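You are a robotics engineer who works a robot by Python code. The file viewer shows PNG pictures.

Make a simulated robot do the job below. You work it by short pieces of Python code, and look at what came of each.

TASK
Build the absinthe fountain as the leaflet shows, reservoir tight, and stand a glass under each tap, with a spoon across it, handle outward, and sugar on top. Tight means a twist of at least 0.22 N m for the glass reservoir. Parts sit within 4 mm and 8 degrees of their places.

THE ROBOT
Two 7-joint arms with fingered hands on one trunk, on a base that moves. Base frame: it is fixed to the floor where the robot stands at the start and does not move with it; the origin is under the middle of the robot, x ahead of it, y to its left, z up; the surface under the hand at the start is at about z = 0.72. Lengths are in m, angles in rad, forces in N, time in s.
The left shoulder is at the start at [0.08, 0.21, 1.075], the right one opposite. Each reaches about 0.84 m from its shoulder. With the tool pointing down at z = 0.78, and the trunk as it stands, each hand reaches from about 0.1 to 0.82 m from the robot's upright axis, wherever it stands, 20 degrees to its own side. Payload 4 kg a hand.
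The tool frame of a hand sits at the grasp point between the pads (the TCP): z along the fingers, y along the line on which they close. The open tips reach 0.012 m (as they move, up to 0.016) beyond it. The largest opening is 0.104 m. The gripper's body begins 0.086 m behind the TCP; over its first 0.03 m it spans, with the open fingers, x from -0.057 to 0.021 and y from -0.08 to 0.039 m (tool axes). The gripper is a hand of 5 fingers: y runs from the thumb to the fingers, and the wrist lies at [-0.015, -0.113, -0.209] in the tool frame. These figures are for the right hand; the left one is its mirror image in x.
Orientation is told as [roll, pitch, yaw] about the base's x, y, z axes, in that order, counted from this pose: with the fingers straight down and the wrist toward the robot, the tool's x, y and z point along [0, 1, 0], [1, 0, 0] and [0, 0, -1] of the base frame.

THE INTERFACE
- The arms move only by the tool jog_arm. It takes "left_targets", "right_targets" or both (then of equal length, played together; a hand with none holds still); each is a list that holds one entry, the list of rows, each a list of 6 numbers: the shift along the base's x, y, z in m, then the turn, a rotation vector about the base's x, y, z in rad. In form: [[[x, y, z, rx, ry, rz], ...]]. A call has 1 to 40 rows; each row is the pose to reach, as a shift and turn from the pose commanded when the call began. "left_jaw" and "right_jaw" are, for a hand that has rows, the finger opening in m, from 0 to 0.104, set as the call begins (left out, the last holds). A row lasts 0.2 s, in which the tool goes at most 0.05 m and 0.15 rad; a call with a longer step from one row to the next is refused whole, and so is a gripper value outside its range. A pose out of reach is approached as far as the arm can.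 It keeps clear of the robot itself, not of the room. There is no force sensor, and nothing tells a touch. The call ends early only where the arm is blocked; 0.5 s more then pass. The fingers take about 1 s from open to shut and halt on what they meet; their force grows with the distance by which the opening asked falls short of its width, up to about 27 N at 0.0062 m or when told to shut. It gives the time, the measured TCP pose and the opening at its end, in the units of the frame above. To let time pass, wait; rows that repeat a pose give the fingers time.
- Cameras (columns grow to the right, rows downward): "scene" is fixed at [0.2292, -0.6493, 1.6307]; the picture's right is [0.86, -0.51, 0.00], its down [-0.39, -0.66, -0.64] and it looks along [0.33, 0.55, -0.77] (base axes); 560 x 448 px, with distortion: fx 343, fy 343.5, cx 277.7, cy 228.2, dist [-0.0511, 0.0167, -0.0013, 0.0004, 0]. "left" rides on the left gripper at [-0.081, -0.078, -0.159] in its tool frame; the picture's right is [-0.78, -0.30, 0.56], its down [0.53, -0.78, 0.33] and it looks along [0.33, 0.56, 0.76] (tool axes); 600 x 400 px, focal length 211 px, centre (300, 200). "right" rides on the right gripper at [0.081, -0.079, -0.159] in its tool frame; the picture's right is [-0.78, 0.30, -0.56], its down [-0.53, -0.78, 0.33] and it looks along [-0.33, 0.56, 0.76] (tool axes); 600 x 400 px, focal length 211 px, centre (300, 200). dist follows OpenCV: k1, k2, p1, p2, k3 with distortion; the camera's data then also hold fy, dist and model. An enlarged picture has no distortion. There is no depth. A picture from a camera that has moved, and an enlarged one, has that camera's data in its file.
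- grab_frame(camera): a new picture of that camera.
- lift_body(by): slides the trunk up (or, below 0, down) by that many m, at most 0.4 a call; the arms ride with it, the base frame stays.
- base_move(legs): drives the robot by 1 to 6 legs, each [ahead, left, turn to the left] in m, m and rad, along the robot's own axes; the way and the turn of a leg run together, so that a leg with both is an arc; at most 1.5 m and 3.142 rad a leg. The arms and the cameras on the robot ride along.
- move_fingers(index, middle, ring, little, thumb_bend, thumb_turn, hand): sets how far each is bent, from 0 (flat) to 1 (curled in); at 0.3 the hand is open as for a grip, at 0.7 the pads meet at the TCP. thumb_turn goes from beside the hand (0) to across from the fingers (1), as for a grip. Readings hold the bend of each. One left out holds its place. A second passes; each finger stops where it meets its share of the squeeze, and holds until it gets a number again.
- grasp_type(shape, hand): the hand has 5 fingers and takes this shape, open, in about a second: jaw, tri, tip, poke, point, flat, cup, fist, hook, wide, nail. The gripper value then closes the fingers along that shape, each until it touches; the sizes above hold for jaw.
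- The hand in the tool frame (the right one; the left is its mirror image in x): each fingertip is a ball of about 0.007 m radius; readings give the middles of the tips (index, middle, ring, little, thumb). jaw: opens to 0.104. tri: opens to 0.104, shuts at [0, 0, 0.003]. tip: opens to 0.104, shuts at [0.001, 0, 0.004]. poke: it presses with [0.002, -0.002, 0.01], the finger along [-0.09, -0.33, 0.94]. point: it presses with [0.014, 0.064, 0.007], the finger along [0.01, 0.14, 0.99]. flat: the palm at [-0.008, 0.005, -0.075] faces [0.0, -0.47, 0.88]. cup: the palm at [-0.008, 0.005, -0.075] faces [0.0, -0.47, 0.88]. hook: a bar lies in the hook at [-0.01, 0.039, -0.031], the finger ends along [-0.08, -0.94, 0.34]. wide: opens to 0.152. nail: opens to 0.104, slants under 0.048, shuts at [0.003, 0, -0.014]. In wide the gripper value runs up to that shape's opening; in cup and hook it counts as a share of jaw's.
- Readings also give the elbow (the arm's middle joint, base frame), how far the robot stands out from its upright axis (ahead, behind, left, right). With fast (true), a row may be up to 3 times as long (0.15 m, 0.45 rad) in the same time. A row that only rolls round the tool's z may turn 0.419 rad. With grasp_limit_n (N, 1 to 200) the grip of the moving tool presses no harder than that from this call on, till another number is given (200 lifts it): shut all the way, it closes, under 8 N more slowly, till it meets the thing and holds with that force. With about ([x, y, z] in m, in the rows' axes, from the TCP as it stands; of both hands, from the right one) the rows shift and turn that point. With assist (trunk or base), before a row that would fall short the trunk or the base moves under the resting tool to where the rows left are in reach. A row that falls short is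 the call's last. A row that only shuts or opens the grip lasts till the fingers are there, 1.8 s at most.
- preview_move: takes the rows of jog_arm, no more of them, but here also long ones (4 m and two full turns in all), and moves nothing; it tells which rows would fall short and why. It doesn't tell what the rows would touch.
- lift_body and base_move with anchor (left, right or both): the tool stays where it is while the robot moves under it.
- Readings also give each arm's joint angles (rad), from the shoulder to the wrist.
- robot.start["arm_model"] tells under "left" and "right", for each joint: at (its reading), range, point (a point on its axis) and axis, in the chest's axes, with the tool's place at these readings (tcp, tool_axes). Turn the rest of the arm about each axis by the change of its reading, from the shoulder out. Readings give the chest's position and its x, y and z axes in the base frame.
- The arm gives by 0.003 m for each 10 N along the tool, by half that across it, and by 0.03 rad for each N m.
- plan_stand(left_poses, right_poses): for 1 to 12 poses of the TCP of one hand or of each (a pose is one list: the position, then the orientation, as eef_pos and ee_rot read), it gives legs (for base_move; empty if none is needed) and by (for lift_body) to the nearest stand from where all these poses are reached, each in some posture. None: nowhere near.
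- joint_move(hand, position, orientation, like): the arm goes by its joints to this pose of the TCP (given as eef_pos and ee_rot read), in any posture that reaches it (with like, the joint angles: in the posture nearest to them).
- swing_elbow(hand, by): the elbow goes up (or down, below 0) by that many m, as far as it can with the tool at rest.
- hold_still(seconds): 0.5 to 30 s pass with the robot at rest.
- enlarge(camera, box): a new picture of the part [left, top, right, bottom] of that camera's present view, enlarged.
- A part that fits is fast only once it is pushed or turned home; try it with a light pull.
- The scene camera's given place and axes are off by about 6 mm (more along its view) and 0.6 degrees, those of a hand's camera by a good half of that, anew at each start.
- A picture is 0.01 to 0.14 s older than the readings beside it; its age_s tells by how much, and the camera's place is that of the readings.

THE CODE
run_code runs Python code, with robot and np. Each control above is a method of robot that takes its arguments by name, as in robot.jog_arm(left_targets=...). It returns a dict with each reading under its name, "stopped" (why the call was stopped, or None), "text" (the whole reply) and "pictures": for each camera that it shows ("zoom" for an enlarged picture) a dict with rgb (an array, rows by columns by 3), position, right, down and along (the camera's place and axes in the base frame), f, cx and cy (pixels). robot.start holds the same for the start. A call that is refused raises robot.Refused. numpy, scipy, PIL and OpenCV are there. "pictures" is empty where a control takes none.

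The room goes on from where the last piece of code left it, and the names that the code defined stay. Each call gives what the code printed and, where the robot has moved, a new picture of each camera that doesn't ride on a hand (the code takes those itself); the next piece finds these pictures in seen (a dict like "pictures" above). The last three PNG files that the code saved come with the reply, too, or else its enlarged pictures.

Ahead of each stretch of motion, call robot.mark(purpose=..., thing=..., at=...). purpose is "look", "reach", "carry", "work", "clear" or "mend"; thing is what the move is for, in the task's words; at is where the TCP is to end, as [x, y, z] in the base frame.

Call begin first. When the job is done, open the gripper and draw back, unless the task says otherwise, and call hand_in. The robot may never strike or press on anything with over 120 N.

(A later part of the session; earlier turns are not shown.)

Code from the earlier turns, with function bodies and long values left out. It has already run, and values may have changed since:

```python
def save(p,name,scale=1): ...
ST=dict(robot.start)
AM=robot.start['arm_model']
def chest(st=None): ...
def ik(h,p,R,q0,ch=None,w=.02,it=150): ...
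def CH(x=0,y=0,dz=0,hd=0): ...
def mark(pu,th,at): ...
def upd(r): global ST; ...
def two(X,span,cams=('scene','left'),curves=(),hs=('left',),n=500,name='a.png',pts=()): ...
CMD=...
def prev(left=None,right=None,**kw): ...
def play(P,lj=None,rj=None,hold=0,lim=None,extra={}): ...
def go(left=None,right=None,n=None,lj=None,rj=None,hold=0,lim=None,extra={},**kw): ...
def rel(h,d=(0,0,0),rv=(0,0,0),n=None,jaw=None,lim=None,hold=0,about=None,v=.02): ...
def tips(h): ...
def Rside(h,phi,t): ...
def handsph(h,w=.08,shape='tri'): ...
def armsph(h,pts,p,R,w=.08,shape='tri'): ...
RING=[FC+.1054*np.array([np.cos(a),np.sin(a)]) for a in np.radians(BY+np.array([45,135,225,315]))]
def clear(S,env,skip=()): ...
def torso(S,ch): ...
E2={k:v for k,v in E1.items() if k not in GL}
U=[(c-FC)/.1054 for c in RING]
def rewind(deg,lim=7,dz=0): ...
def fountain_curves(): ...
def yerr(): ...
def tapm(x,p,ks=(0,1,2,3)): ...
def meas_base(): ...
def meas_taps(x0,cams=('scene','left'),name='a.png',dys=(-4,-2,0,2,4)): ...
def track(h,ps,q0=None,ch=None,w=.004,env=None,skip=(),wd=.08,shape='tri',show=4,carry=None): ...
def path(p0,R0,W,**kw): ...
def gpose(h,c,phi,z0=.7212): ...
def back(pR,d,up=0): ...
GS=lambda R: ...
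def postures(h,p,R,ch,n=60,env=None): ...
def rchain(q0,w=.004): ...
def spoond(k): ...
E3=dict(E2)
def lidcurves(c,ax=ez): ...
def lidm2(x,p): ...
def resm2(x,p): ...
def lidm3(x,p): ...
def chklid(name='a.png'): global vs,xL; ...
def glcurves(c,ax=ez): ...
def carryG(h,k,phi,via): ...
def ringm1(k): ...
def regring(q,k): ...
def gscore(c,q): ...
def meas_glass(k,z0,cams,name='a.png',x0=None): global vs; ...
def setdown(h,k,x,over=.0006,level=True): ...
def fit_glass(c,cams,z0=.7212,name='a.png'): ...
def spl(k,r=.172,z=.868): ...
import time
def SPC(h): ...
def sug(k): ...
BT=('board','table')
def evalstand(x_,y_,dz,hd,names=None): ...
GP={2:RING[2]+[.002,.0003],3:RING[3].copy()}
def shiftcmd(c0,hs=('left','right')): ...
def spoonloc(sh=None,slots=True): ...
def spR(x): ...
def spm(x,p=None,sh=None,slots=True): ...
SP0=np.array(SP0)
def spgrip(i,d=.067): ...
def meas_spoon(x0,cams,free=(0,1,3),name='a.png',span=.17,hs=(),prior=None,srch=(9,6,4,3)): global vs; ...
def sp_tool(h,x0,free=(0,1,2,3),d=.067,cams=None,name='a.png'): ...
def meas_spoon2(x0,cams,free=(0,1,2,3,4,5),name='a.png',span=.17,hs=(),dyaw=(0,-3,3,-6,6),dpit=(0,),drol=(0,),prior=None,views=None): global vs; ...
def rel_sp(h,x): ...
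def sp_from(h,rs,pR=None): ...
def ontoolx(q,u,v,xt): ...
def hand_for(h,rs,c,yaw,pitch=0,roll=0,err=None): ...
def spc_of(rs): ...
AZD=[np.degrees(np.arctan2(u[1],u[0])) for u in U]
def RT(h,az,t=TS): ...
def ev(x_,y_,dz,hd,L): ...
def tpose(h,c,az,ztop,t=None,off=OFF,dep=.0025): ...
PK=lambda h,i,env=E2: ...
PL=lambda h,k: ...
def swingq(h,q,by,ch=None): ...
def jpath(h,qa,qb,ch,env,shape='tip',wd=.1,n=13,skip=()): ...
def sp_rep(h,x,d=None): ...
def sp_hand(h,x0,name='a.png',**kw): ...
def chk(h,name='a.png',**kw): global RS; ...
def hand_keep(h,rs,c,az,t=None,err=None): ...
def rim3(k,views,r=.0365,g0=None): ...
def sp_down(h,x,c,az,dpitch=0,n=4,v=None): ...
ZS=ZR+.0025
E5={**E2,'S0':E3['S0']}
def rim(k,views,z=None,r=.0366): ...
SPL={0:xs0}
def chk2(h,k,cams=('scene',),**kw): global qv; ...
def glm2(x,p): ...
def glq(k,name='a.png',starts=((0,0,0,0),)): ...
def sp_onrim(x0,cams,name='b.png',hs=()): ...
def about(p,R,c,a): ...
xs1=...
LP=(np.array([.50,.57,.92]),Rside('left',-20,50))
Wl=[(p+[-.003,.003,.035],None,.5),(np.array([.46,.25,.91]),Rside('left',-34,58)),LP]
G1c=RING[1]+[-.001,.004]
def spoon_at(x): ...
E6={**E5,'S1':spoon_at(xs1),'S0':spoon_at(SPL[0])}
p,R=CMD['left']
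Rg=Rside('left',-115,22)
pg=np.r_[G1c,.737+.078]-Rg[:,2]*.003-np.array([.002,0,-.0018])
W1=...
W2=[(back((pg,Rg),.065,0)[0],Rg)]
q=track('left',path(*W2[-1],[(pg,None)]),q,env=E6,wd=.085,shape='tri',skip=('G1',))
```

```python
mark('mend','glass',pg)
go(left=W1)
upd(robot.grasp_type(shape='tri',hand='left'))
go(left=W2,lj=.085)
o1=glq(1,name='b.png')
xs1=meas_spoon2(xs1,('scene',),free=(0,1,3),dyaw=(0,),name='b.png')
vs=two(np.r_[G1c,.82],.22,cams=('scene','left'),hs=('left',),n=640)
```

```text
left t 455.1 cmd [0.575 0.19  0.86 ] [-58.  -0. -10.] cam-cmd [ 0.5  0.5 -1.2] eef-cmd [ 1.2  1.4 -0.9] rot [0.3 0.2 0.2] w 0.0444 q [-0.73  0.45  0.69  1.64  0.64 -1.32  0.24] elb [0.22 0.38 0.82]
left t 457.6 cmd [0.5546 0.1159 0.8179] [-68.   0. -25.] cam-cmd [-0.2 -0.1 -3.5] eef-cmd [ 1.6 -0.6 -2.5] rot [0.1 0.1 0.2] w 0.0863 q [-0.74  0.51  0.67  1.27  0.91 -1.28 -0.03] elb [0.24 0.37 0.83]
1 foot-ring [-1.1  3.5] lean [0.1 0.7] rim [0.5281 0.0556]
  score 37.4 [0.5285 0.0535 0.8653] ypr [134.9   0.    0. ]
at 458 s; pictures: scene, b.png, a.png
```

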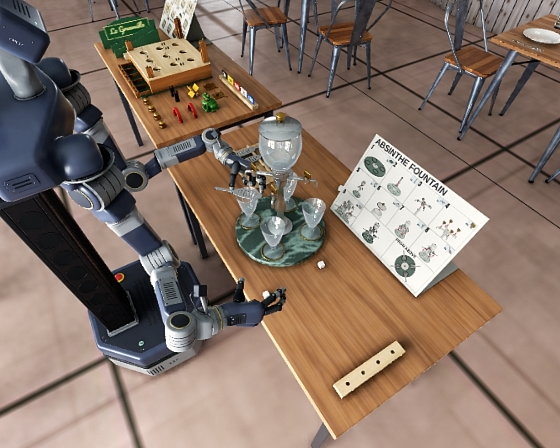

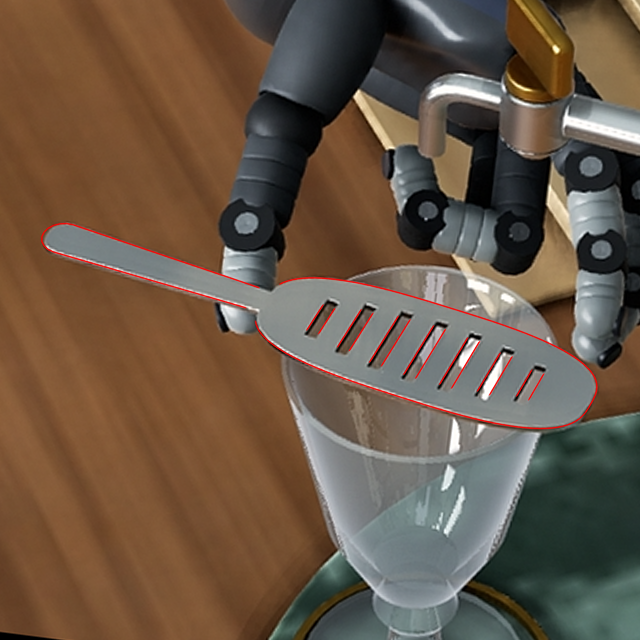

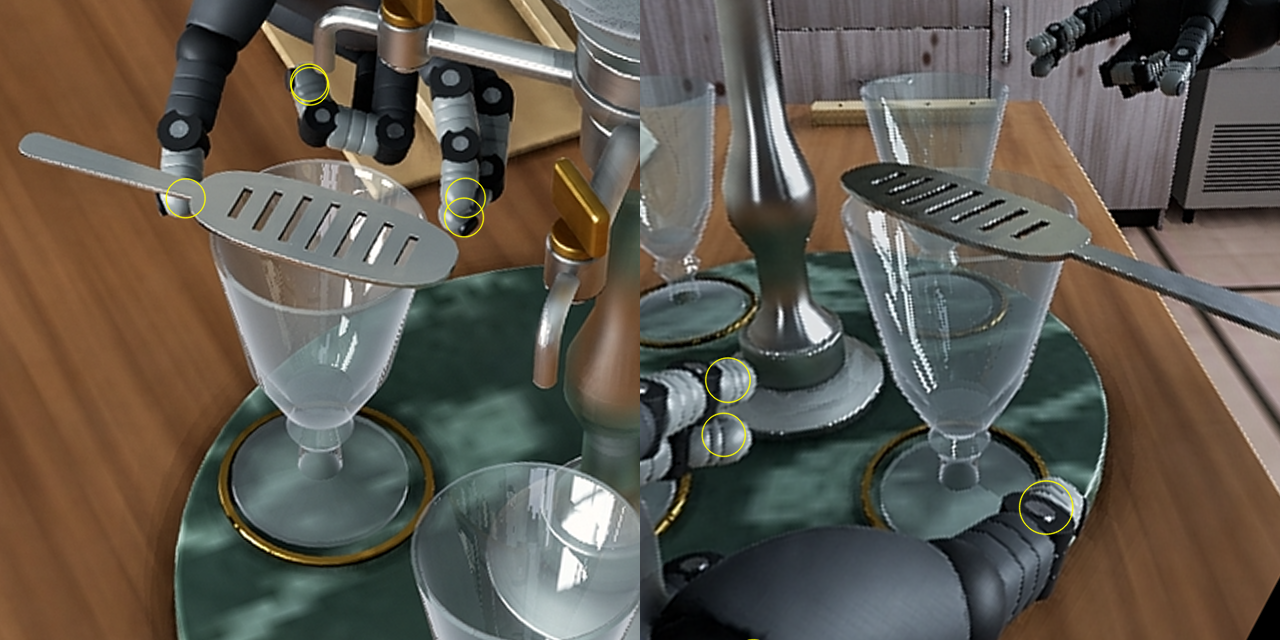

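```python
pg=np.r_[G1c,.737+.078]-Rg[:,2]*.003-np.array([.001,0,-.0022])
go(left=[(pg,None,.5)])
T_=tips('left');mid=(T_[0]+T_[1])/4+T_[4]/2;print('mid',mid.round(4))
vs=two(np.r_[G1c,.82],.22,cams=('scene','left'),hs=('left',),n=640)
if np.linalg.norm(mid[:2]-G1c)<.0025:
    rel('left',n=1,jaw=0.0,hold=2,lim=6)
    T_=tips('left');print(ST['left_bend'],np.linalg.norm(T_[:,:2]-G1c,axis=1).round(4))
    o1=glq(1,name='b.png');save(o1[1],'b.png')
    xs1b=meas_spoon2(xs1,('scene',),free=(0,1,3),dyaw=(0,),name='c.png')
```

```text
left t 459.0 cmd [0.5282 0.057  0.8183] [-68.   0. -25.] cam-cmd [-0.7 -0.5 -1.6] eef-cmd [ 1.2  1.1 -2. ] rot [0.1 0.1 0.2] w 0.0863 q [-0.87  0.49  0.63  1.28  0.88 -1.12  0.05] elb [0.22 0.36 0.83]
mid [0.5276 0.0544 0.8152]
left t 461.9 cmd [0.5282 0.057  0.8183] [-68.   0. -25.] cam-cmd [-0.8 -0.6 -1.7] eef-cmd [ 1.1  0.9 -2.1] rot [0.1 0.1 0.2] w 0.0491 q [-0.87  0.49  0.63  1.28  0.89 -1.12  0.05] elb [0.22 0.36 0.83]
[0.5, 0.52, 1.0, 1.0, 0.51, 1.0] [0.0317 0.0297 0.0704 0.08   0.0338]
1 foot-ring [-1.7  4.3] lean [0.2 0.3] rim [0.5277 0.0555]
  score 35.9 [0.5276 0.055  0.8653] ypr [135.6   0.    0. ]
at 462 s; pictures: scene, a.png, b.png, c.png
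```

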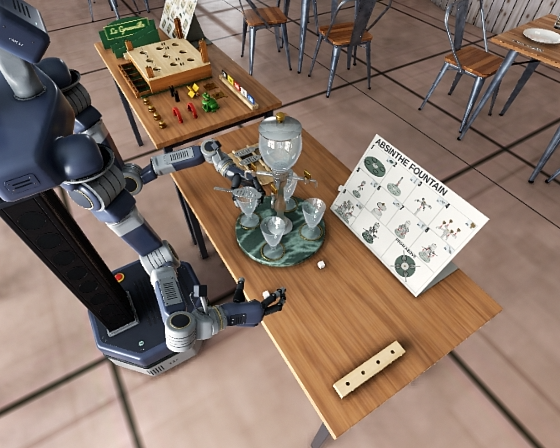

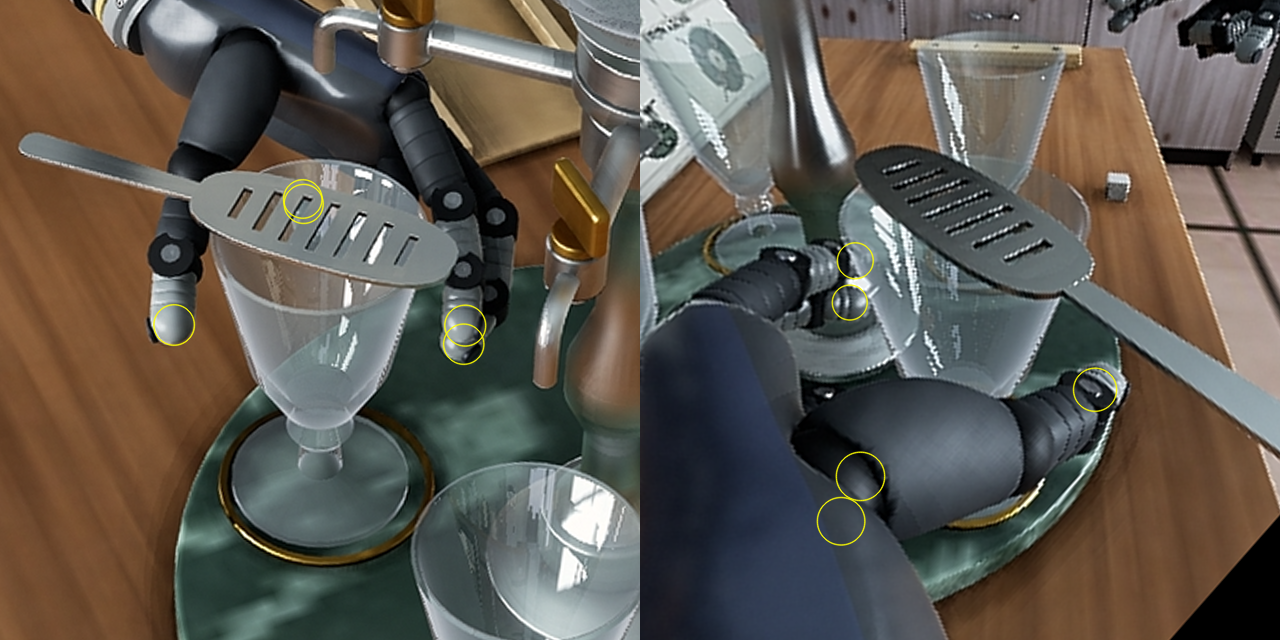

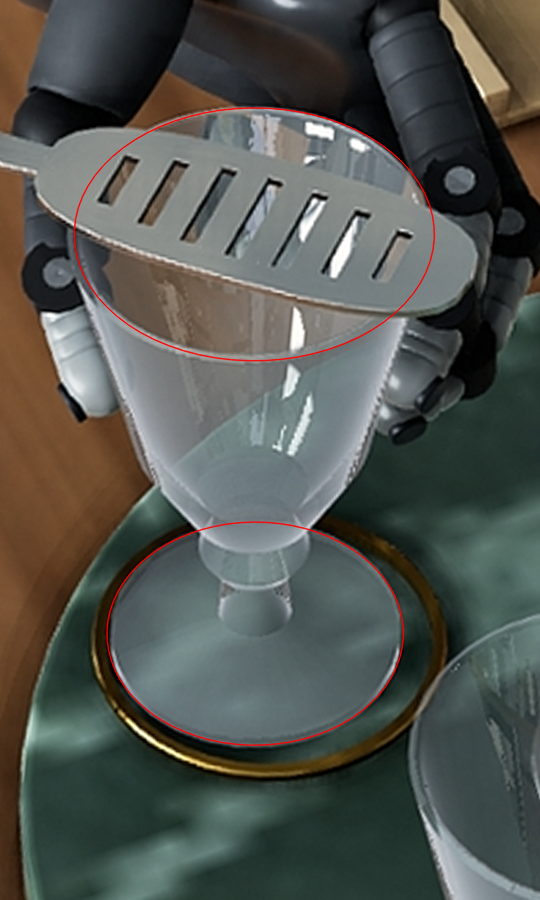

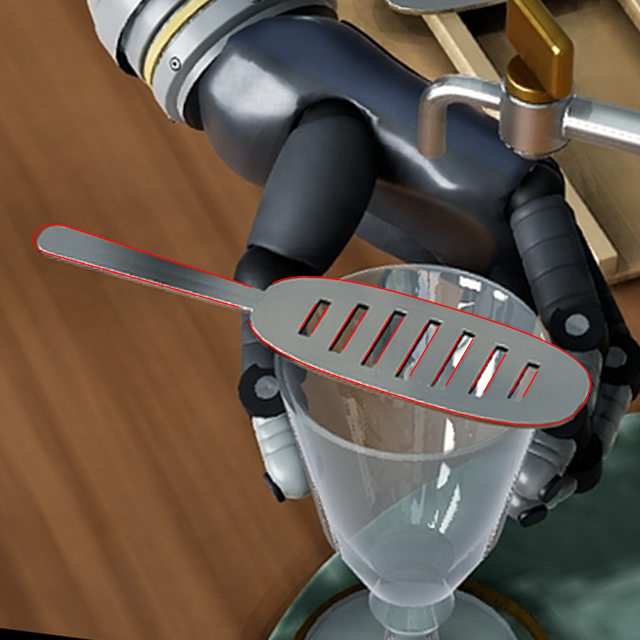

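```python
p,R=CMD['left'];d=np.array([.0015,-.0046,0]);up=np.array([0,0,.003])
play({'left':[(p+up*.6,R),(p+up+d*.15,R),(p+up+d*.55,R),(p+up*.9+d*.95,R),(p+up*.4+d,R),(p+d,R)]},hold=1)
o1=glq(1,name='b.png',starts=((0,0,0,0),(.001,-.004,0,0)));save(o1[1],'b.png')
xs1b=meas_spoon2(xs1b+np.r_[d,0,0,0],('scene',),free=(0,1,3),dyaw=(0,),name='c.png')
```

```text
left t 463.5 cmd [0.5297 0.0524 0.8183] [-68.   0. -25.] cam-cmd [ 2.1  0.8 -1.9] eef-cmd [ 1.7 -0.1 -2.2] rot [0.1 0.1 0.2] w 0.0486 q [-0.87  0.51  0.62  1.26  0.88 -1.11  0.05] elb [0.22 0.36 0.83]
1 foot-ring [0.8 0.3] lean [-0.3  0.4] rim [0.5292 0.0517]
  score 36.3 [0.5297 0.0497 0.8653] ypr [135.1   0.    0. ]
at 464 s; pictures: scene, b.png, c.png
```

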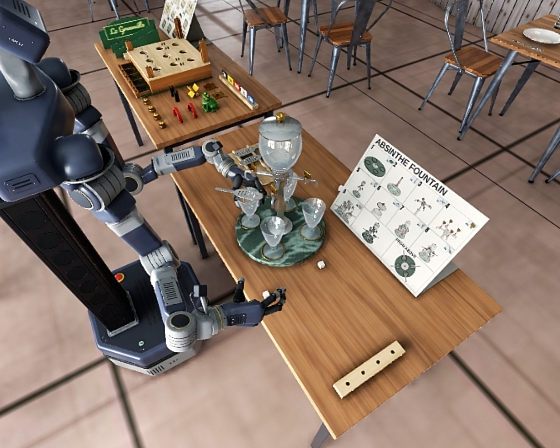

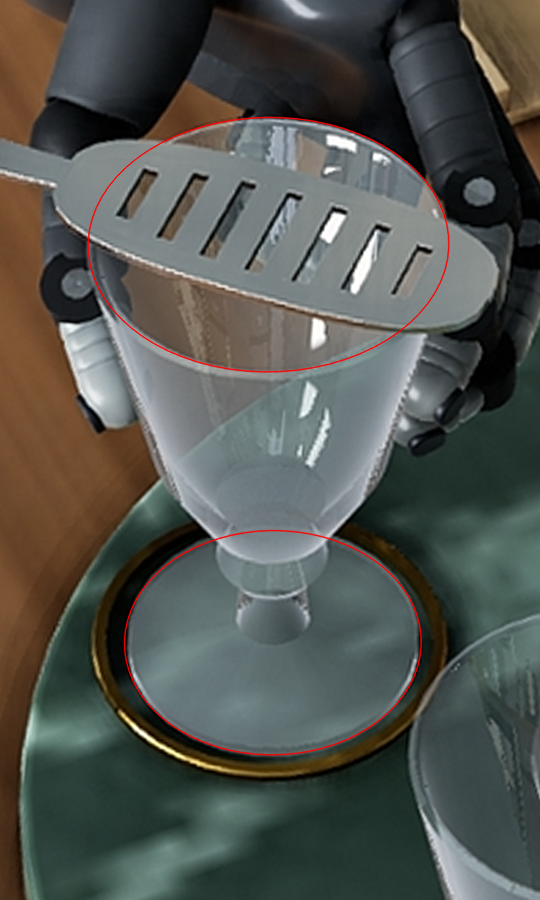

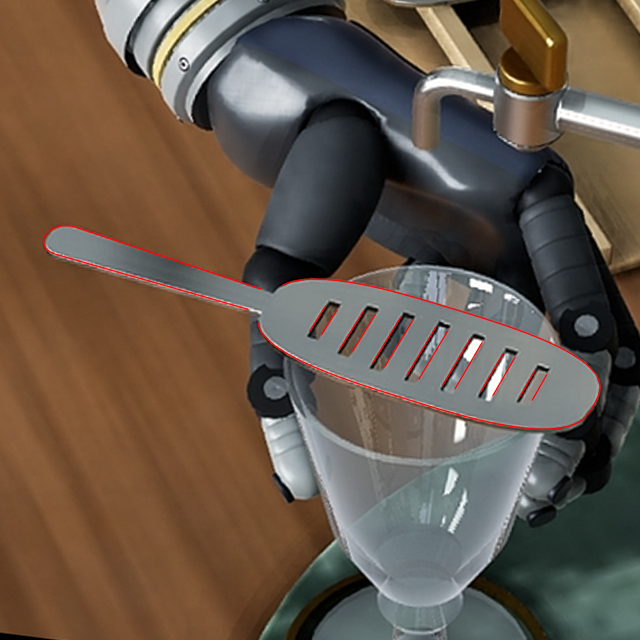

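```python
GP[1]=RING[1]+[.0008,.0003];SPL[1]=np.r_[.5302,.0509,ZS+.0003,xs1b[3],0,0]
E6={**E2,'S1':spoon_at(SPL[1]),'S0':spoon_at(SPL[0])}
def track2(h,ps,q0,ch,env,wd=.04,shape='tip',skip=BT,carry=None,it=8):
    q=np.array(q0,float);wa=wh=(9,'');wt=wm=9;em=0;E=[]
    for i,(p,R) in enumerate(ps):
        c=ch[i] if isinstance(ch,list) else ch
        q,e,m,pts=ik(h,p,R,q,c,w=.004,it=20);em=max(em,e);A,H=armsph(h,pts,np.array(p),R,wd,shape)
        if carry is not None: H=np.vstack([H,np.c_[carry[:,:3]@R.T+p,carry[:,3]]])
        wa=min(wa,clear(A,env)+(i,));wh=min(wh,clear(H,env,skip)+(i,));wt=min(wt,round(torso(np.vstack([A[8:],H]),c),3));wm=min(wm,round(float(m),2));E.append(pts[3].round(2).tolist())
    return q,dict(err=round(em,3),arm=wa,hand=wh,torso=wt,lim=wm,q=q.round(2).tolist(),elb=E[len(E)//3::max(1,len(E)//3)]+E[-1:])
def ride(p,R,c0,c1,n=4):
    return [(p+(c1[0]-c0[0])*f,R) for f in np.linspace(0,1,n+1)[1:]],[(c0[0]+(c1[0]-c0[0])*f,c0[1]) for f in np.linspace(0,1,n+1)[1:]]
cP=chest();cA=(np.array([.21,.287,cP[0][2]]),cP[1]);print(cP[0])
PR={i:tpose('right',SP0[i],np.degrees(SP0[i,2]),.7359,off=.004,dep=0) for i in (2,3)}
qr=np.array(ST['right_joint angles']);pr,Rr=CMD['right']
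def RW(L): return [(np.array(w[:3]),Rside('right',w[3],w[4])) for w in L]
for L_ in ([(.40,-.10,.90,80,40),(.42,.12,.92,125,55),(.54,.34,.82,175,63)],
           [(.38,-.10,.84,80,40),(.38,.14,.82,125,55),(.45,.28,.80,160,63),(.54,.35,.80,180,63)],
           [(.42,-.10,.93,90,45),(.45,.12,.93,140,55),(.54,.34,.84,180,63)]):
    W_=RW(L_);q,o=track2('right',path(pr,Rr,W_),qr,cP,E6,wd=.06);print(o)
    ps,cs=ride(*W_[-1],cP,cA);q,o=track2('right',ps,q,cs,E6);print('  ride',o)
    q,o=track2('right',path(*ps[-1],[(PR[3][0]+[0,0,.03],PR[3][1]),PR[3]]),q,cA,E6);print('  pick',o)
```

```text
[0.0717 0.2539 1.1009]
{'err': np.float64(0.0), 'arm': (-0.02, 'taps', 19), 'hand': (0.015, 'taps', 16), 'torso': 0.149, 'lim': 0.0, 'q': [0.02, 1.12, -1.0, 0.86, 1.62, -1.48, -0.65], 'elb': [[0.15, -0.06, 0.82], [0.25, -0.11, 0.86], [0.41, 0.02, 0.96], [0.41, 0.02, 0.96]]}
  ride {'err': np.float64(0.0), 'arm': (-0.049, 'taps', 2), 'hand': (0.128, 'S0', 2), 'torso': 0.204, 'lim': 0.53, 'q': [0.03, 1.12, -1.01, 0.86, 1.63, -1.48, -0.65], 'elb': [[0.48, 0.04, 0.96], [0.52, 0.04, 0.96], [0.55, 0.05, 0.96], [0.55, 0.05, 0.96]]}
  pick {'err': np.float64(0.0), 'arm': (-0.04, 'taps', 0), 'hand': (0.134, 'S0', 0), 'torso': 0.185, 'lim': 0.37, 'q': [-0.21, 1.13, -0.99, 0.4, 1.66, -1.44, -1.01], 'elb': [[0.56, 0.09, 0.97], [0.55, 0.11, 0.96], [0.55, 0.12, 0.96], [0.55, 0.12, 0.96]]}
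{'err': np.float64(0.0), 'arm': (-0.004, 'taps', 20), 'hand': (-0.021, 'S1', 14), 'torso': 0.074, 'lim': 0.0, 'q': [-0.06, 1.14, -1.02, 0.71, 1.66, -1.49, -0.79], 'elb': [[0.14, -0.0, 0.8], [0.15, -0.03, 0.81], [0.41, 0.02, 0.96], [0.42, 0.04, 0.97]]}
  ride {'err': np.float64(0.0), 'arm': (-0.043, 'taps', 2), 'hand': (0.133, 'S0', 1), 'torso': 0.199, 'lim': 0.51, 'q': [-0.06, 1.14, -1.02, 0.71, 1.66, -1.49, -0.79], 'elb': [[0.49, 0.06, 0.97], [0.52, 0.07, 0.97], [0.56, 0.08, 0.97], [0.56, 0.08, 0.97]]}
  pick {'err': np.float64(0.0), 'arm': (-0.022, 'taps', 0), 'hand': (0.141, 'S0', 0), 'torso': 0.185, 'lim': 0.37, 'q': [-0.21, 1.13, -1.0, 0.4, 1.67, -1.43, -1.01], 'elb': [[0.56, 0.1, 0.97], [0.55, 0.11, 0.97], [0.55, 0.11, 0.96], [0.55, 0.11, 0.96]]}
{'err': np.float64(0.0), 'arm': (-0.027, 'res', 17), 'hand': (-0.009, 'taps', 14), 'torso': 0.15, 'lim': 0.0, 'q': [-0.01, 1.2, -1.04, 0.8, 1.71, -1.54, -0.71], 'elb': [[0.16, -0.1, 0.84], [0.25, -0.14, 0.88], [0.42, 0.01, 0.98], [0.43, 0.03, 0.98]]}
  ride {'err': np.float64(0.0), 'arm': (-0.042, 'taps', 2), 'hand': (0.144, 'S0', 1), 'torso': 0.211, 'lim': 0.47, 'q': [-0.01, 1.2, -1.04, 0.8, 1.71, -1.54, -0.71], 'elb': [[0.5, 0.04, 0.98], [0.53, 0.05, 0.98], [0.56, 0.06, 0.98], [0.56, 0.06, 0.98]]}
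  pick {'err': np.float64(0.0), 'arm': (-0.033, 'taps', 0), 'hand': (0.142, 'S0', 3), 'torso': 0.186, 'lim': 0.37, 'q': [-0.2, 1.14, -1.03, 0.4, 1.71, -1.43, -1.01], 'elb': [[0.56, 0.08, 0.98], [0.56, 0.1, 0.97], [0.56, 0.11, 0.97], [0.55, 0.11, 0.97], [0.55, 0.11, 0.97]]}
at 464 s; pictures: none, as the robot has not moved
```

```python
def mkfk(h):
    m=AM[h];ax=np.array(m['axis'],float);ax/=np.linalg.norm(ax,axis=1)[:,None];pt=np.array(m['point'],float);at=np.array(m['at'],float)
    K=np.array([[[0,-a[2],a[1]],[a[2],0,-a[0]],[-a[1],a[0],0]] for a in ax]);K2=K@K;u,s,vt=np.linalg.svd(np.array(m['tool_axes']).T);Rt=u@vt;tcp=np.array(m['tcp']);I=np.eye(3)
    def f(q):
        d=q-at;Ri=I+np.sin(d)[:,None,None]*K+(1-np.cos(d))[:,None,None]*K2;R=I;t=np.zeros(3);P=np.empty((7,3));A=np.empty((7,3))
        for i in range(7):
            P[i]=R@pt[i]+t;A[i]=R@ax[i];R=R@Ri[i];t=P[i]-R@pt[i]
        return R@tcp+t,R@Rt,P,A
    return f
FK={h:mkfk(h) for h in ('left','right')};RG=np.array(AM['right']['range']);MID=RG.mean(1);HALF=(RG[:,1]-RG[:,0])/2
def ikf(h,p,R,q,ch,w=.004):
    cp,cR=ch;p=cR.T@(p-cp);R=cR.T@R;q=q.copy()
    for k in range(8):
        pp,RR,P,A=FK[h](q);D=R@RR.T;e=np.r_[p-pp,.125*np.array([D[2,1]-D[1,2],D[0,2]-D[2,0],D[1,0]-D[0,1]])]
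        if k==7: break
        r=pp-P;J=np.vstack([A[:,1]*r[:,2]-A[:,2]*r[:,1],A[:,2]*r[:,0]-A[:,0]*r[:,2],A[:,0]*r[:,1]-A[:,1]*r[:,0],.25*A.T]);free=np.ones(7)
        for _ in range(3):
            Jf=J*free;Ji=Jf.T@np.linalg.inv(Jf@Jf.T+1e-4*np.eye(6));g=-((q-MID)/HALF)**5*w*10*(k<5)*free
            dq=Ji@(e-Jf@g)+g;mx=np.abs(dq).max();dq*=min(1,.2/(mx+1e-9))
            hit=((q+dq<RG[:,0])|(q+dq>RG[:,1]))&(free>0)
            if not hit.any(): break
            free[hit]=0;q=np.where(hit,np.clip(q+dq,RG[:,0],RG[:,1]),q)
        q=np.clip(q+dq*free,RG[:,0],RG[:,1])
    return q,np.linalg.norm(e),(HALF-np.abs(q-MID)).min(),P@cR.T+cp
HS={}
def track3(h,ps,q0,ch,env,wd=.04,shape='tip',skip=BT,carry=None,w=.004):
    q=np.array(q0,float);H0=HS.setdefault((h,wd,shape),None)
    if H0 is None: H0=HS[(h,wd,shape)]=handsph(h,wd,shape)
    if carry is not None: H0=np.vstack([H0,carry])
    AA=[];HH_=[];em=0;wm=9;wt=9;E=[];t_=np.linspace(0,1,9)[:,None]
    for i,(p,R) in enumerate(ps):
        c=ch[i] if isinstance(ch,list) else ch
        q,e,m,P=ikf(h,np.array(p),R,q,c,w);em=max(em,e);wm=min(wm,m);E.append(P[3])
        A=np.vstack([np.c_[P[1]+(P[3]-P[1])*t_,np.full(9,.055)],np.c_[P[3]+(P[5]-P[3])*t_,np.linspace(.052,.055,9)]]);H=np.c_[H0[:,:3]@R.T+p,H0[:,3]]
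        AA.append(A);HH_.append(H);wt=min(wt,torso(np.vstack([A[5:],H[::3]]),c))
    def cl(S,skip):
        S=np.array(S);n=S.shape[1];S=S.reshape(-1,4);o=[]
        for k,f in env.items():
            if k not in skip: d=f(S[:,:3])-S[:,3];j=d.argmin();o.append((round(float(d[j]),3),k,int(j//n)))
        return min(o)
    return q,dict(err=round(float(em),3),arm=cl(AA,()),hand=cl(HH_,skip),torso=round(wt,3),lim=round(float(wm),2),q=q.round(2).tolist(),elb=[E[j].round(2).tolist() for j in np.linspace(0,len(E)-1,4).astype(int)[1:]])
E7={**E2,'S0':E3['S0'],'S1':E3['S1']}
t0_=time.time();print(track3('right',path(pr,Rr,W_),qr,cP,E7,wd=.06)[1]);print(time.time()-t0_)
# clearance of the pick poses over all elbow places, by stand
def elbows(h,p,R,ch,env):
    out=[]
    for s3 in np.arange(-1.6,1.61,.4):
        q=np.array([-.3*s3,1.0,s3,.6,.6-s3,-1.7,-1.2])
        for _ in range(5): q,e,m,P=ikf(h,p,R,q,ch,0)
        if e<.002:
            o=track3(h,[(p,R)],q,ch,env,w=0)[1];out.append((round(q[2],1),o['arm'][0],round(q[5],2),round(q[3],2)))
    return [(float(a),b,float(c)) for a,b,c,d in sorted(out)],(float(out[0][3]) if out else None)
for s in [(.21,.287,.026,0),(.12,.34,.026,20),(.10,.34,.026,30),(.13,.34,.08,30)]:
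    ch=CH(s[0],s[1],s[2],np.radians(s[3]));print(s,'shoulder',(ch[0]+ch[1]@[.08,-.21,0]).round(3))
    for i in (2,3): print('  ',i,*elbows('right',*PR[i],ch,E7))
```

```text
{'err': 0.0, 'arm': (-0.026, 'res', 17), 'hand': (-0.009, 'taps', 14), 'torso': 0.07, 'lim': 0.0, 'q': [-0.01, 1.2, -1.04, 0.8, 1.71, -1.54, -0.71], 'elb': [[0.16, -0.1, 0.84], [0.25, -0.14, 0.88], [0.43, 0.03, 0.98]]}
0.2619290351867676
(0.21, 0.287, 0.026, 0) shoulder [0.29  0.077 1.101]
   2 [(-1.5, -0.047, -1.35), (-1.2, -0.047, -1.45), (-0.8, -0.029, -1.56), (-0.4, -0.013, -1.66), (0.0, 0.003, -1.75), (0.5, 0.024, -1.81), (0.9, 0.049, -1.82), (1.3, 0.054, -1.8), (1.7, 0.056, -1.73)] 0.62
   3 [(-1.5, 0.005, -1.34), (-1.1, 0.001, -1.41), (-0.8, 0.009, -1.48), (-0.4, 0.03, -1.55), (0.0, 0.043, -1.6), (0.4, 0.055, -1.64), (0.9, 0.078, -1.66), (1.3, 0.099, -1.64), (1.7, 0.102, -1.59)] 0.4
(0.12, 0.34, 0.026, 20) shoulder [0.267 0.17  1.101]
   2 [(-1.6, -0.008, -1.47), (-1.2, -0.007, -1.58), (-0.8, 0.015, -1.69), (-0.3, 0.017, -1.79), (0.1, 0.036, -1.87), (0.5, 0.05, -1.91), (0.9, 0.055, -1.92), (1.3, 0.056, -1.89), (1.6, 0.056, -1.83)] 0.59
   3 [(-1.5, 0.036, -1.44), (-1.1, 0.036, -1.52), (-0.7, 0.05, -1.61), (-0.3, 0.05, -1.69), (0.1, 0.065, -1.75), (0.5, 0.09, -1.79), (0.9, 0.102, -1.8), (1.3, 0.106, -1.78), (1.6, 0.106, -1.72)] 0.47
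(0.1, 0.34, 0.026, 30) shoulder [0.274 0.198 1.101]
   2 [(-1.6, -0.007, -1.48), (-1.2, -0.0, -1.61), (-0.7, 0.012, -1.74), (-0.3, 0.019, -1.85), (0.1, 0.047, -1.93), (0.5, 0.052, -1.98), (0.9, 0.056, -1.99), (1.3, 0.056, -1.95), (1.6, 0.056, -1.88)] 0.68
   3 [(-1.5, 0.031, -1.43), (-1.1, 0.035, -1.54), (-0.7, 0.041, -1.65), (-0.3, 0.048, -1.76), (0.1, 0.072, -1.83), (0.5, 0.101, -1.88), (0.9, 0.105, -1.89), (1.3, 0.106, -1.86), (1.6, 0.106, -1.79)] 0.59
(0.13, 0.34, 0.08, 30) shoulder [0.304 0.198 1.155]
   2 [(-1.6, -0.007, -1.38), (-1.2, -0.007, -1.53), (-0.8, 0.029, -1.67), (-0.3, 0.032, -1.78), (0.1, 0.048, -1.87), (0.5, 0.053, -1.92), (0.9, 0.056, -1.93), (1.3, 0.056, -1.9), (1.6, 0.056, -1.82)] 0.73
   3 [(-1.6, 0.03, -1.33), (-1.2, 0.03, -1.45), (-0.8, 0.056, -1.58), (-0.3, 0.058, -1.69), (0.1, 0.082, -1.77), (0.5, 0.101, -1.82), (0.9, 0.106, -1.83), (1.3, 0.106, -1.8), (1.7, 0.106, -1.73)] 0.65
at 464 s; pictures: none, as the robot has not moved
```

```python
def CHs(s): return CH(s[0],s[1],s[2],np.radians(s[3]))
def ride2(p,R,s0,s1,n=6):
    c0=CHs(s0);ps=[];cs=[];pl=c0[1].T@(p-c0[0]);Rl=c0[1].T@R
    for f in np.linspace(0,1,n+1)[1:]:
        c=CHs(np.array(s0)*(1-f)+np.array(s1)*f);ps.append((c[0]+c[1]@pl,c[1]@Rl));cs.append(c)
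    return ps,cs
def sim(h,start,q0,s0,items,env,carry=None,wd=.04,skip=BT,show=False,w=.004):
    """items: ('w',[waypoints]) or ('b',stand)"""
    cur=start;s=s0;PS=[];CS=[];marks=[]
    for it in items:
        if it[0]=='w':
            ps=path(*cur,it[1]);PS+=ps;CS+=[CHs(s)]*len(ps)
        else:
            ps,cs=ride2(*cur,s,it[1]);PS+=ps;CS+=cs;s=it[1]
        cur=PS[-1];marks.append(len(PS))
    q,o=track3(h,PS,q0,CS,env,wd=wd,carry=carry,skip=skip,w=w);o['n']=marks;return q,o
def score(o): return min(o['arm'][0]-.005,o['hand'][0]*1.3,o['torso']+.01,o['lim']*.3+.005,.055)-o['err']*5-.0002*o['n'][-1]
def climb(f,x0,sig,T=20,seed=0):
    rng=np.random.default_rng(seed);x=np.array(x0,float);sb,ob=f(x);t0=time.time();n=0
    while time.time()-t0<T:
        y=x+np.array(sig)*rng.normal(size=len(x))*(rng.random(len(x))<.4)*rng.choice([.5,1,1.5]);s,o=f(y);n+=1
        if s>sb: x,sb,ob=y,s,o
    print(n,'trials',round(sb,4),x.round(3).tolist(),ob);return x
sP=(.072,.254,.026,0);sE=(.09,.37,.026,30);sB=(.08,.17,.026,0)
def RWx(x,h='right'): return [(np.array(w[:3]),Rside(h,w[3],w[4])) for w in np.reshape(x,(-1,5))]
SG=[.02,.03,.02,12,7]
def f1(x):
    W_=RWx(x);q,o=sim('right',(pr,Rr),qr,sP,[('w',W_[:2]),('b',sE),('w',W_[2:]+[(PR[2][0]+[0,0,.03],PR[2][1])])],E7,wd=.06);return score(o),o
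x1_=climb(f1,[.38,-.15,.83,60,35,.38,.0,.80,80,45,.56,.38,.79,150,60],SG*3,T=40)
```

```text
469 trials 0.0151 [0.41, -0.128, 0.854, 60.412, 28.27, 0.36, 0.196, 0.833, 106.486, 32.659, 0.641, 0.44, 0.848, 133.943, 43.171] {'err': 0.0, 'arm': (0.031, 'S1', 31), 'hand': (0.017, 'S1', 11), 'torso': 0.013, 'lim': 0.07, 'q': [0.62, 0.96, -0.29, 0.68, 0.97, -1.94, -1.19], 'elb': [[0.04, 0.08, 0.82], [0.28, 0.24, 0.8], [0.5, 0.2, 0.91]], 'n': [13, 19, 35]}
at 464 s; pictures: none, as the robot has not moved
```

```python
TR={k:tpose('right',GP[k],AZD[k],ZS,off=.004,dep=0) for k in (2,3)}
HVR={k:(TR[k][0]-TR[k][1][:,2]*.022,TR[k][1]) for k in (2,3)}
Rs0=Rside('right',181,63);SPr=np.array([[x,0,0] for x in (-.033,-.015,0,.015,.03,.06,.085,.105)])@Rs0+[0,0,.0035];SPr=np.c_[SPr,[.012,.014,.014,.014,.012,.005,.005,.005]]
def qpick(i,s,q3=0.):
    q=np.array([.3,.9,q3,.6,.7-q3,-1.8,-1.2])
    for _ in range(4): q,e,m,P=ikf('right',*PR[i],q,CHs(s),0)
    return q,e,m
def legd(s): return np.hypot(s[0]-.41,s[1]-.51)-.305
def f2(x,ret=False):
    dz=x[0];sE=(x[1],x[2],dz,x[3]);sB=(x[4],x[5],dz,x[6]);W_=RWx(x[7:])
    q,e,m=qpick(2,sE);q3,e3,m3=qpick(3,sE)
    qf=np.array([.4,1.1,-.4,.7,1.2,-1.6,-.7])
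    for _ in range(4): qf,ef,mf,P=ikf('right',*TR[3],qf,CHs(sB),0)
    q,o=sim('right',PR[2],q,sE,[('w',[(PR[2][0]+[0,0,.03],None)]+W_[:2]),('b',sB),('w',W_[2:]+[HVR[2]])],E7,carry=SPr,skip=BT+('G2',))
    o['m']=np.round([m,m3,mf],2).tolist()
    s=min(score(o),m3*.2,mf*.2,legd(sE)+.05)-5*(e+e3+ef)
    return s,o
SG2=[.02,.015,.015,6,.015,.02,6]+SG*3
xa_=climb(f2,[.10,.14,.33,28,.10,.12,-5, .58,.40,.80,165,60, .46,.42,.82,120,55, .42,-.05,.90,70,55],SG2,T=55)
```

```text
511 trials 0.0258 [0.139, 0.15, 0.335, 26.562, 0.064, 0.055, -2.909, 0.642, 0.369, 0.8, 175.419, 55.07, 0.423, 0.466, 0.898, 127.541, 53.016, 0.393, -0.076, 0.911, 81.747, 54.119] {'err': 0.0, 'arm': (0.047, 'S1', 3), 'hand': (0.024, 'taps', 26), 'torso': 0.026, 'lim': 0.16, 'q': [0.07, 0.0, -0.33, 2.03, -0.31, -1.31, 1.11], 'elb': [[0.23, 0.14, 0.93], [-0.01, -0.16, 0.95], [0.11, -0.16, 0.91]], 'n': [11, 17, 27], 'm': [0.32, 0.42, 0.27]}
at 464 s; pictures: none, as the robot has not moved
```

```python
def sim(h,start,q0,s0,items,env,carry=None,wd=.04,skip=BT,w=.004):
    cur=start;s=s0;PS=[];CS=[];marks=[]
    for it in items:
        if it[0]=='w':
            ps=path(*cur,it[1]);PS+=ps;CS+=[CHs(s)]*len(ps)
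        else:
            ps,cs=ride2(*cur,s,it[1]);PS+=ps;CS+=cs;s=it[1]
        cur=PS[-1];marks.append(len(PS))
    q,o=track3(h,PS,q0,CS,env,wd=wd,carry=carry,skip=skip,w=w);o['n']=marks;o['xmin']=round(float(min(p[0] for p,R in PS)),3);o['ends']=[PS[m-1][0].round(3).tolist() for m in marks];return q,o
PRE={k:(TR[k][0]-TR[k][1][:,2]*.03+np.r_[U[k],0]*.02,TR[k][1]) for k in (2,3)}
def f2(x):
    dz=x[0];sE=(x[1],x[2],dz,x[3]);sB=(x[4],x[5],dz,x[6]);W_=RWx(x[7:])
    q,e,m=qpick(2,sE);q3,e3,m3=qpick(3,sE)
    qf=np.array([.4,1.1,-.4,.7,1.2,-1.6,-.7])
    for _ in range(4): qf,ef,mf,P=ikf('right',*TR[3],qf,CHs(sB),0)
    q,o=sim('right',PR[2],q,sE,[('w',[(PR[2][0]+[0,0,.03],None)]+W_[:1]),('b',sB),('w',W_[1:]+[PRE[2]])],E7,carry=SPr,skip=BT+('G2',))
    o['m']=np.round([m,m3,mf],2).tolist()
    s=min(score(o),m3*.2,mf*.2,legd(sE)+.05,o['xmin']-.415+.05)-5*(e+e3+ef)-.02*np.hypot(sE[0]-sB[0],sE[1]-sB[1])
    return s,o
SG2=[.02,.015,.015,6,.015,.02,6]+SG*3
xb_=climb(f2,[.139,.15,.335,26,.064,.10,-3, .50,.50,.88,140,58, .43,.08,.905,105,55, .43,-.1,.905,75,56],SG2,T=58,seed=1)
```

```text
312 trials 0.0296 [0.141, 0.161, 0.321, 21.063, 0.037, 0.095, 13.26, 0.57, 0.569, 0.901, 155.83, 60.454, 0.422, 0.189, 0.945, 115.469, 62.914, 0.443, -0.081, 0.937, 54.866, 80.059] {'err': 0.0, 'arm': (0.05, 'taps', 15), 'hand': (0.032, 'taps', 31), 'torso': 0.033, 'lim': 0.16, 'q': [0.15, -0.17, 0.22, 2.19, -0.03, -1.24, 0.8], 'elb': [[0.38, 0.15, 0.95], [0.17, -0.09, 0.92], [0.09, -0.09, 0.92]], 'n': [10, 16, 34], 'xmin': 0.425, 'ends': [[0.57, 0.569, 0.901], [0.475, 0.285, 0.901], [0.507, -0.126, 0.892]], 'm': [0.39, 0.28, 0.43]}
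at 464 s; pictures: none, as the robot has not moved
```

```python
DZ2=.14;sP2=(.072,.254,DZ2,0);sE=(.16,.325,DZ2,22);sB=(.05,.11,DZ2,8)
pr2=pr+[0,0,DZ2-.026]
HOV={i:(PR[i][0]+[0,0,.03],PR[i][1]) for i in (2,3)}
def pen(x,carry):
    w=np.reshape(x,(-1,5));return .3*np.clip(w[:,2]-.915,0,1).sum()+(.001*np.clip(np.abs(w[:,4]-61)-8,0,99).sum() if carry else 0)
def fa(x):
    W_=RWx(x);q,o=sim('right',(pr2,Rr),qr,sP2,[('w',W_[:3]),('b',sE),('w',[HOV[2]])],E7,wd=.05);return min(score(o),o['xmin'])-pen(x,0),o
xA=climb(fa,[.41,-.08,.915,80,50, .42,.13,.915,115,58, .48,.29,.88,140,60],SG*3,T=22)
qA=np.array(fa(xA)[1]['q']);qA,o=sim('right',HOV[2],qA,sE,[('w',[PR[2]])],E7);print(o)
def fb(x):
    W_=RWx(x);q,o=sim('right',PR[2],qA,sE,[('w',[HOV[2]]+W_[:1]),('b',sB),('w',W_[1:]+[PRE[2]])],E7,carry=SPr,skip=BT+('G2',));return min(score(o),o['xmin']-.365)-pen(x,1),o
xB=climb(fb,[.55,.53,.86,155,60, .42,.15,.91,115,60, .43,-.08,.91,65,62],SG*3,T=32)
```

```text
147 trials 0.0298 [0.418, -0.064, 0.865, 73.302, 49.997, 0.413, 0.091, 0.916, 106.955, 59.424, 0.496, 0.43, 0.879, 143.034, 51.69] {'err': 0.0, 'arm': (0.044, 'taps', 39), 'hand': (0.032, 'taps', 12), 'torso': 0.028, 'lim': 0.23, 'q': [0.38, 0.76, -0.4, 0.65, 1.01, -1.65, -1.23], 'elb': [[0.13, 0.05, 0.91], [0.42, 0.22, 0.96], [0.51, 0.15, 0.99]], 'n': [22, 28, 40], 'xmin': 0.41, 'ends': [[0.496, 0.43, 0.879], [0.487, 0.647, 0.879], [0.683, 0.339, 0.768]]}
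{'err': 0.0, 'arm': (0.044, 'taps', 0), 'hand': (0.088, 'S0', 2), 'torso': 0.099, 'lim': 0.37, 'q': [0.36, 0.79, -0.42, 0.51, 1.03, -1.57, -1.32], 'elb': [[0.51, 0.15, 0.99], [0.51, 0.15, 0.99], [0.51, 0.15, 0.99]], 'n': [3], 'xmin': 0.683, 'ends': [[0.683, 0.339, 0.738]]}
209 trials 0.0278 [0.512, 0.667, 0.909, 152.224, 54.905, 0.396, 0.117, 0.906, 118.377, 64.639, 0.457, -0.137, 0.909, 93.213, 58.645] {'err': 0.0, 'arm': (0.041, 'S1', 5), 'hand': (0.028, 'S1', 24), 'torso': 0.026, 'lim': 0.23, 'q': [0.57, -0.15, -0.22, 2.18, -0.03, -1.25, 0.7], 'elb': [[0.44, 0.2, 0.97], [0.1, -0.08, 0.92], [0.1, -0.07, 0.92]], 'n': [13, 19, 41], 'xmin': 0.403, 'ends': [[0.512, 0.667, 0.909], [0.475, 0.357, 0.909], [0.507, -0.126, 0.892]]}
at 464 s; pictures: none, as the robot has not moved
```

```python
def sim(h,start,q0,s0,items,env,carry=None,wd=.04,skip=BT,w=.004):
    cur=start;s=s0;PS=[];CS=[];marks=[]
    for it in items:
        if it[0]=='w':
            ps=path(*cur,it[1]);PS+=ps;CS+=[CHs(s)]*len(ps)
        else:
            ps,cs=ride2(*cur,s,it[1],n=8)
            if it[0]=='a': ps=[cur]*len(ps)
            PS+=ps;CS+=cs;s=it[1]
        cur=PS[-1];marks.append(len(PS))
    q,o=track3(h,PS,q0,CS,env,wd=wd,carry=carry,skip=skip,w=w);o['n']=marks;o['xmin']=round(float(min(p[0] for p,R in PS)),3);o['ends']=[PS[m-1][0].round(3).tolist() for m in marks];return q,o
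def fb(x):
    W_=RWx(x);q,o=sim('right',PR[2],qA,sE,[('w',[HOV[2]]+W_[:1]),('a',sB),('w',W_[1:]+[PRE[2]])],E7,carry=SPr,skip=BT+('G2',));return min(score(o),o['xmin']-.37)-pen(x,1),o
print(fb([.53,.36,.80,145,62, .415,.16,.905,118,62, .43,-.08,.905,75,60]))
xB=climb(fb,[.53,.36,.80,145,62, .415,.16,.905,118,62, .43,-.08,.905,75,60],SG*3,T=30)
def fa(x):
    W_=RWx(x);q,o=sim('right',(pr2,Rr),qr,sP2,[('w',W_[:3]),('a',sE),('w',[HOV[2]])],E7,wd=.05);return min(score(o),o['xmin'])-pen(x,0),o
xA=climb(fa,[.41,-.07,.90,75,50, .41,.11,.915,107,59, .52,.36,.83,143,58],SG*3,T=24)
```

```text
(np.float64(-0.0118), {'err': 0.0, 'arm': (0.014, 'S1', 3), 'hand': (0.011, 'S1', 21), 'torso': -0.015, 'lim': 0.25, 'q': [0.8, -0.16, -0.43, 2.18, -0.04, -1.25, 0.66], 'elb': [[0.32, 0.02, 0.93], [0.15, -0.1, 0.91], [0.1, -0.05, 0.92]], 'n': [8, 16, 34], 'xmin': 0.418, 'ends': [[0.53, 0.36, 0.8], [0.53, 0.36, 0.8], [0.507, -0.126, 0.892]]})
298 trials 0.0062 [0.521, 0.455, 0.818, 142.317, 60.374, 0.383, 0.174, 0.907, 135.167, 58.271, 0.45, -0.092, 0.906, 86.48, 66.498] {'err': 0.0, 'arm': (0.019, 'S1', 3), 'hand': (0.016, 'S1', 24), 'torso': 0.019, 'lim': 0.25, 'q': [0.79, -0.16, -0.42, 2.18, -0.04, -1.25, 0.66], 'elb': [[0.37, 0.05, 0.96], [0.14, -0.1, 0.91], [0.1, -0.05, 0.92]], 'n': [8, 16, 39], 'xmin': 0.391, 'ends': [[0.521, 0.455, 0.818], [0.521, 0.455, 0.818], [0.507, -0.126, 0.892]]}
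223 trials 0.0254 [0.413, -0.086, 0.914, 65.803, 31.864, 0.416, 0.134, 0.911, 118.777, 60.844, 0.511, 0.418, 0.845, 105.717, 64.446] {'err': 0.0, 'arm': (0.039, 'S1', 37), 'hand': (0.033, 'taps', 12), 'torso': 0.027, 'lim': 0.21, 'q': [0.22, 0.74, 0.07, 0.65, 0.65, -1.74, -1.31], 'elb': [[0.13, 0.04, 0.92], [0.22, 0.1, 0.93], [0.5, 0.19, 0.98]], 'n': [22, 30, 43], 'xmin': 0.41, 'ends': [[0.511, 0.418, 0.845], [0.511, 0.418, 0.845], [0.683, 0.339, 0.768]]}
at 464 s; pictures: none, as the robot has not moved
```

```python
sC=(.00,.325,DZ2,22)
qA=np.array(fa(xA)[1]['q']);qA,o=sim('right',HOV[2],qA,sE,[('w',[PR[2]])],E7);print(o)
LIFT={i:(PR[i][0]+[0,.02,.045],Rside('right',172,63)) for i in (2,3)}
def fc(x,s=sC):
    W_=RWx(x);q,o=sim('right',PR[2],qA,sE,[('w',[LIFT[2]]),('b',s),('w',W_+[PRE[2]])],E7,carry=SPr,skip=BT+('G2',));return min(score(o),o['xmin']-.37)-pen(x,1),o
x0_=[.45,.30,.86,140,62, .415,.14,.905,115,62, .43,-.08,.905,75,60]
for s in (sC,(.0,.30,DZ2,15),(.02,.29,DZ2,10)): print(s,fc(x0_,s))
xC=climb(fc,x0_,SG*3,T=25)
def fb(x):
    W_=RWx(x);q,o=sim('right',PR[2],qA,sE,[('w',[HOV[2]]+W_[:2]),('a',sB),('w',W_[2:]+[PRE[2]])],E7,carry=SPr,skip=BT+('G2',));return min(score(o),o['xmin']-.37)-pen(x,1),o
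xB=climb(fb,[.64,.42,.82,160,60, .53,.42,.83,135,62, .415,.16,.905,118,62, .43,-.08,.905,75,60],SG*4,T=28)
```

```text
{'err': 0.0, 'arm': (0.049, 'S0', 2), 'hand': (0.088, 'S0', 2), 'torso': 0.081, 'lim': 0.29, 'q': [0.23, 0.77, 0.05, 0.51, 0.66, -1.64, -1.38], 'elb': [[0.5, 0.19, 0.98], [0.5, 0.19, 0.98], [0.5, 0.19, 0.99]], 'n': [3], 'xmin': 0.683, 'ends': [[0.683, 0.339, 0.738]]}
(0.0, 0.325, 0.14, 22) (np.float64(-0.0012000000000000005), {'err': 0.0, 'arm': (0.054, 'S0', 0), 'hand': (0.012, 'S1', 18), 'torso': 0.046, 'lim': 0.0, 'q': [1.16, 0.35, 0.23, 1.66, 0.45, -1.43, -0.02], 'elb': [[0.32, 0.18, 0.97], [0.17, 0.15, 0.92], [0.22, 0.1, 0.93]], 'n': [3, 11, 31], 'xmin': 0.417, 'ends': [[0.683, 0.359, 0.783], [0.523, 0.359, 0.783], [0.507, -0.126, 0.892]]})
(0.0, 0.3, 0.14, 15) (np.float64(0.007999999999999998), {'err': 0.0, 'arm': (0.019, 'taps', 10), 'hand': (0.012, 'S1', 17), 'torso': 0.046, 'lim': 0.09, 'q': [0.74, 0.31, 0.43, 1.74, 0.35, -1.41, 0.05], 'elb': [[0.32, 0.13, 0.97], [0.15, 0.12, 0.91], [0.2, 0.09, 0.92]], 'n': [3, 11, 30], 'xmin': 0.417, 'ends': [[0.683, 0.359, 0.783], [0.523, 0.27, 0.783], [0.507, -0.126, 0.892]]})
(0.02, 0.29, 0.14, 10) (np.float64(-0.04719999999999999), {'err': 0.0, 'arm': (-0.036, 'taps', 10), 'hand': (0.014, 'S1', 18), 'torso': 0.043, 'lim': 0.13, 'q': [0.62, 0.25, 0.41, 1.8, 0.34, -1.4, 0.1], 'elb': [[0.3, 0.09, 0.97], [0.14, 0.1, 0.91], [0.19, 0.08, 0.92]], 'n': [3, 11, 31], 'xmin': 0.418, 'ends': [[0.683, 0.359, 0.783], [0.539, 0.214, 0.783], [0.507, -0.126, 0.892]]})
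280 trials 0.0388 [0.502, 0.266, 0.9, 130.866, 68.102, 0.412, 0.167, 0.915, 108.257, 68.257, 0.432, -0.103, 0.904, 42.981, 56.626] {'err': 0.0, 'arm': (0.054, 'S0', 0), 'hand': (0.035, 'S1', 22), 'torso': 0.036, 'lim': 0.15, 'q': [0.93, 0.39, 0.53, 1.66, 0.38, -1.47, -0.1], 'elb': [[0.32, 0.18, 0.97], [0.14, 0.17, 0.91], [0.24, 0.12, 0.93]], 'n': [3, 11, 33], 'xmin': 0.415, 'ends': [[0.683, 0.359, 0.783], [0.523, 0.359, 0.783], [0.507, -0.126, 0.892]]}
305 trials 0.0302 [0.655, 0.443, 0.803, 161.487, 61.917, 0.581, 0.353, 0.883, 147.238, 62.887, 0.427, 0.184, 0.917, 104.866, 69.302, 0.434, -0.108, 0.904, 58.489, 67.215] {'err': 0.0, 'arm': (0.043, 'taps', 14), 'hand': (0.03, 'S1', 25), 'torso': 0.028, 'lim': 0.17, 'q': [0.07, -0.15, 0.24, 2.18, -0.02, -1.25, 0.78], 'elb': [[0.36, 0.1, 0.93], [0.2, -0.07, 0.92], [0.09, -0.09, 0.92]], 'n': [9, 17, 34], 'xmin': 0.429, 'ends': [[0.581, 0.353, 0.883], [0.581, 0.353, 0.883], [0.507, -0.126, 0.892]]}
at 464 s; pictures: none, as the robot has not moved
```

```python
print(chest(), ST['left_joint angles'], ST['right_joint angles'])
p,R=CMD['left']
for park in [((0.42,0.50,0.93),-60,35),((0.40,0.52,0.92),-50,40),((0.40,0.55,0.92),-40,40),((0.42,0.55,0.92),-30,45)]:
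    WL=[back((p,R),.085,0),(np.array([0.56,0.24,0.86]),Rside('left',-100,27)),(np.array(park[0]),Rside('left',park[1],park[2]))]
    q,o=sim('left',CMD['left'],ST['left_joint angles'],sP,[('w',WL)],{k:v for k,v in E6.items() if k not in('G1',)},wd=.085)
    print(park,o)
print(E6.keys())
```

```text
(array([0.0717, 0.2539, 1.1009]), array([[ 1.    , -0.0016,  0.0019],
       [ 0.0016,  1.    , -0.0015],
       [-0.0019,  0.0015,  1.    ]])) [-0.873, 0.506, 0.625, 1.264, 0.88, -1.114, 0.047] [0.885, 0.304, 0.719, 1.599, 1.091, -1.714, -0.019]
((0.42, 0.5, 0.93), -60, 35) {'err': 0.0, 'arm': (0.082, 'table', 2), 'hand': (0.021, 'S1', 0), 'torso': -0.011, 'lim': 0.14, 'q': [-0.3, -0.1, 1.29, 2.43, 1.12, -1.68, 0.49], 'elb': [[0.22, 0.39, 0.82], [0.13, 0.46, 0.8], [0.11, 0.46, 0.8]], 'n': [15], 'xmin': 0.42, 'ends': [[0.42, 0.5, 0.93]]}
((0.4, 0.52, 0.92), -50, 40) {'err': 0.0, 'arm': (0.082, 'table', 1), 'hand': (0.021, 'S1', 0), 'torso': -0.011, 'lim': 0.03, 'q': [-0.24, -0.46, 1.2, 2.54, 1.11, -1.37, 0.64], 'elb': [[0.22, 0.39, 0.82], [0.1, 0.48, 0.81], [0.01, 0.48, 0.84]], 'n': [15], 'xmin': 0.4, 'ends': [[0.4, 0.52, 0.92]]}
((0.4, 0.55, 0.92), -40, 40) {'err': 0.0, 'arm': (0.082, 'table', 2), 'hand': (0.021, 'S1', 0), 'torso': -0.011, 'lim': 0.0, 'q': [-0.2, -0.53, 1.16, 2.56, 1.0, -1.26, 0.76], 'elb': [[0.21, 0.4, 0.81], [0.07, 0.49, 0.81], [-0.01, 0.48, 0.85]], 'n': [16], 'xmin': 0.4, 'ends': [[0.4, 0.55, 0.92]]}
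((0.42, 0.55, 0.92), -30, 45) {'err': 0.018, 'arm': (0.082, 'table', 2), 'hand': (0.021, 'S1', 0), 'torso': -0.011, 'lim': 0.0, 'q': [-0.4, -0.23, 1.12, 2.57, 0.49, -1.49, 0.92], 'elb': [[0.21, 0.4, 0.81], [0.1, 0.48, 0.81], [0.07, 0.48, 0.81]], 'n': [17], 'xmin': 0.42, 'ends': [[0.42, 0.55, 0.92]]}
dict_keys(['table', 'base', 'column', 'leaflet', 'board', 'taps', 'res', 'G0', 'G1', 'G2', 'G3', 'S1', 'S0'])
at 464 s; pictures: none, as the robot has not moved
```

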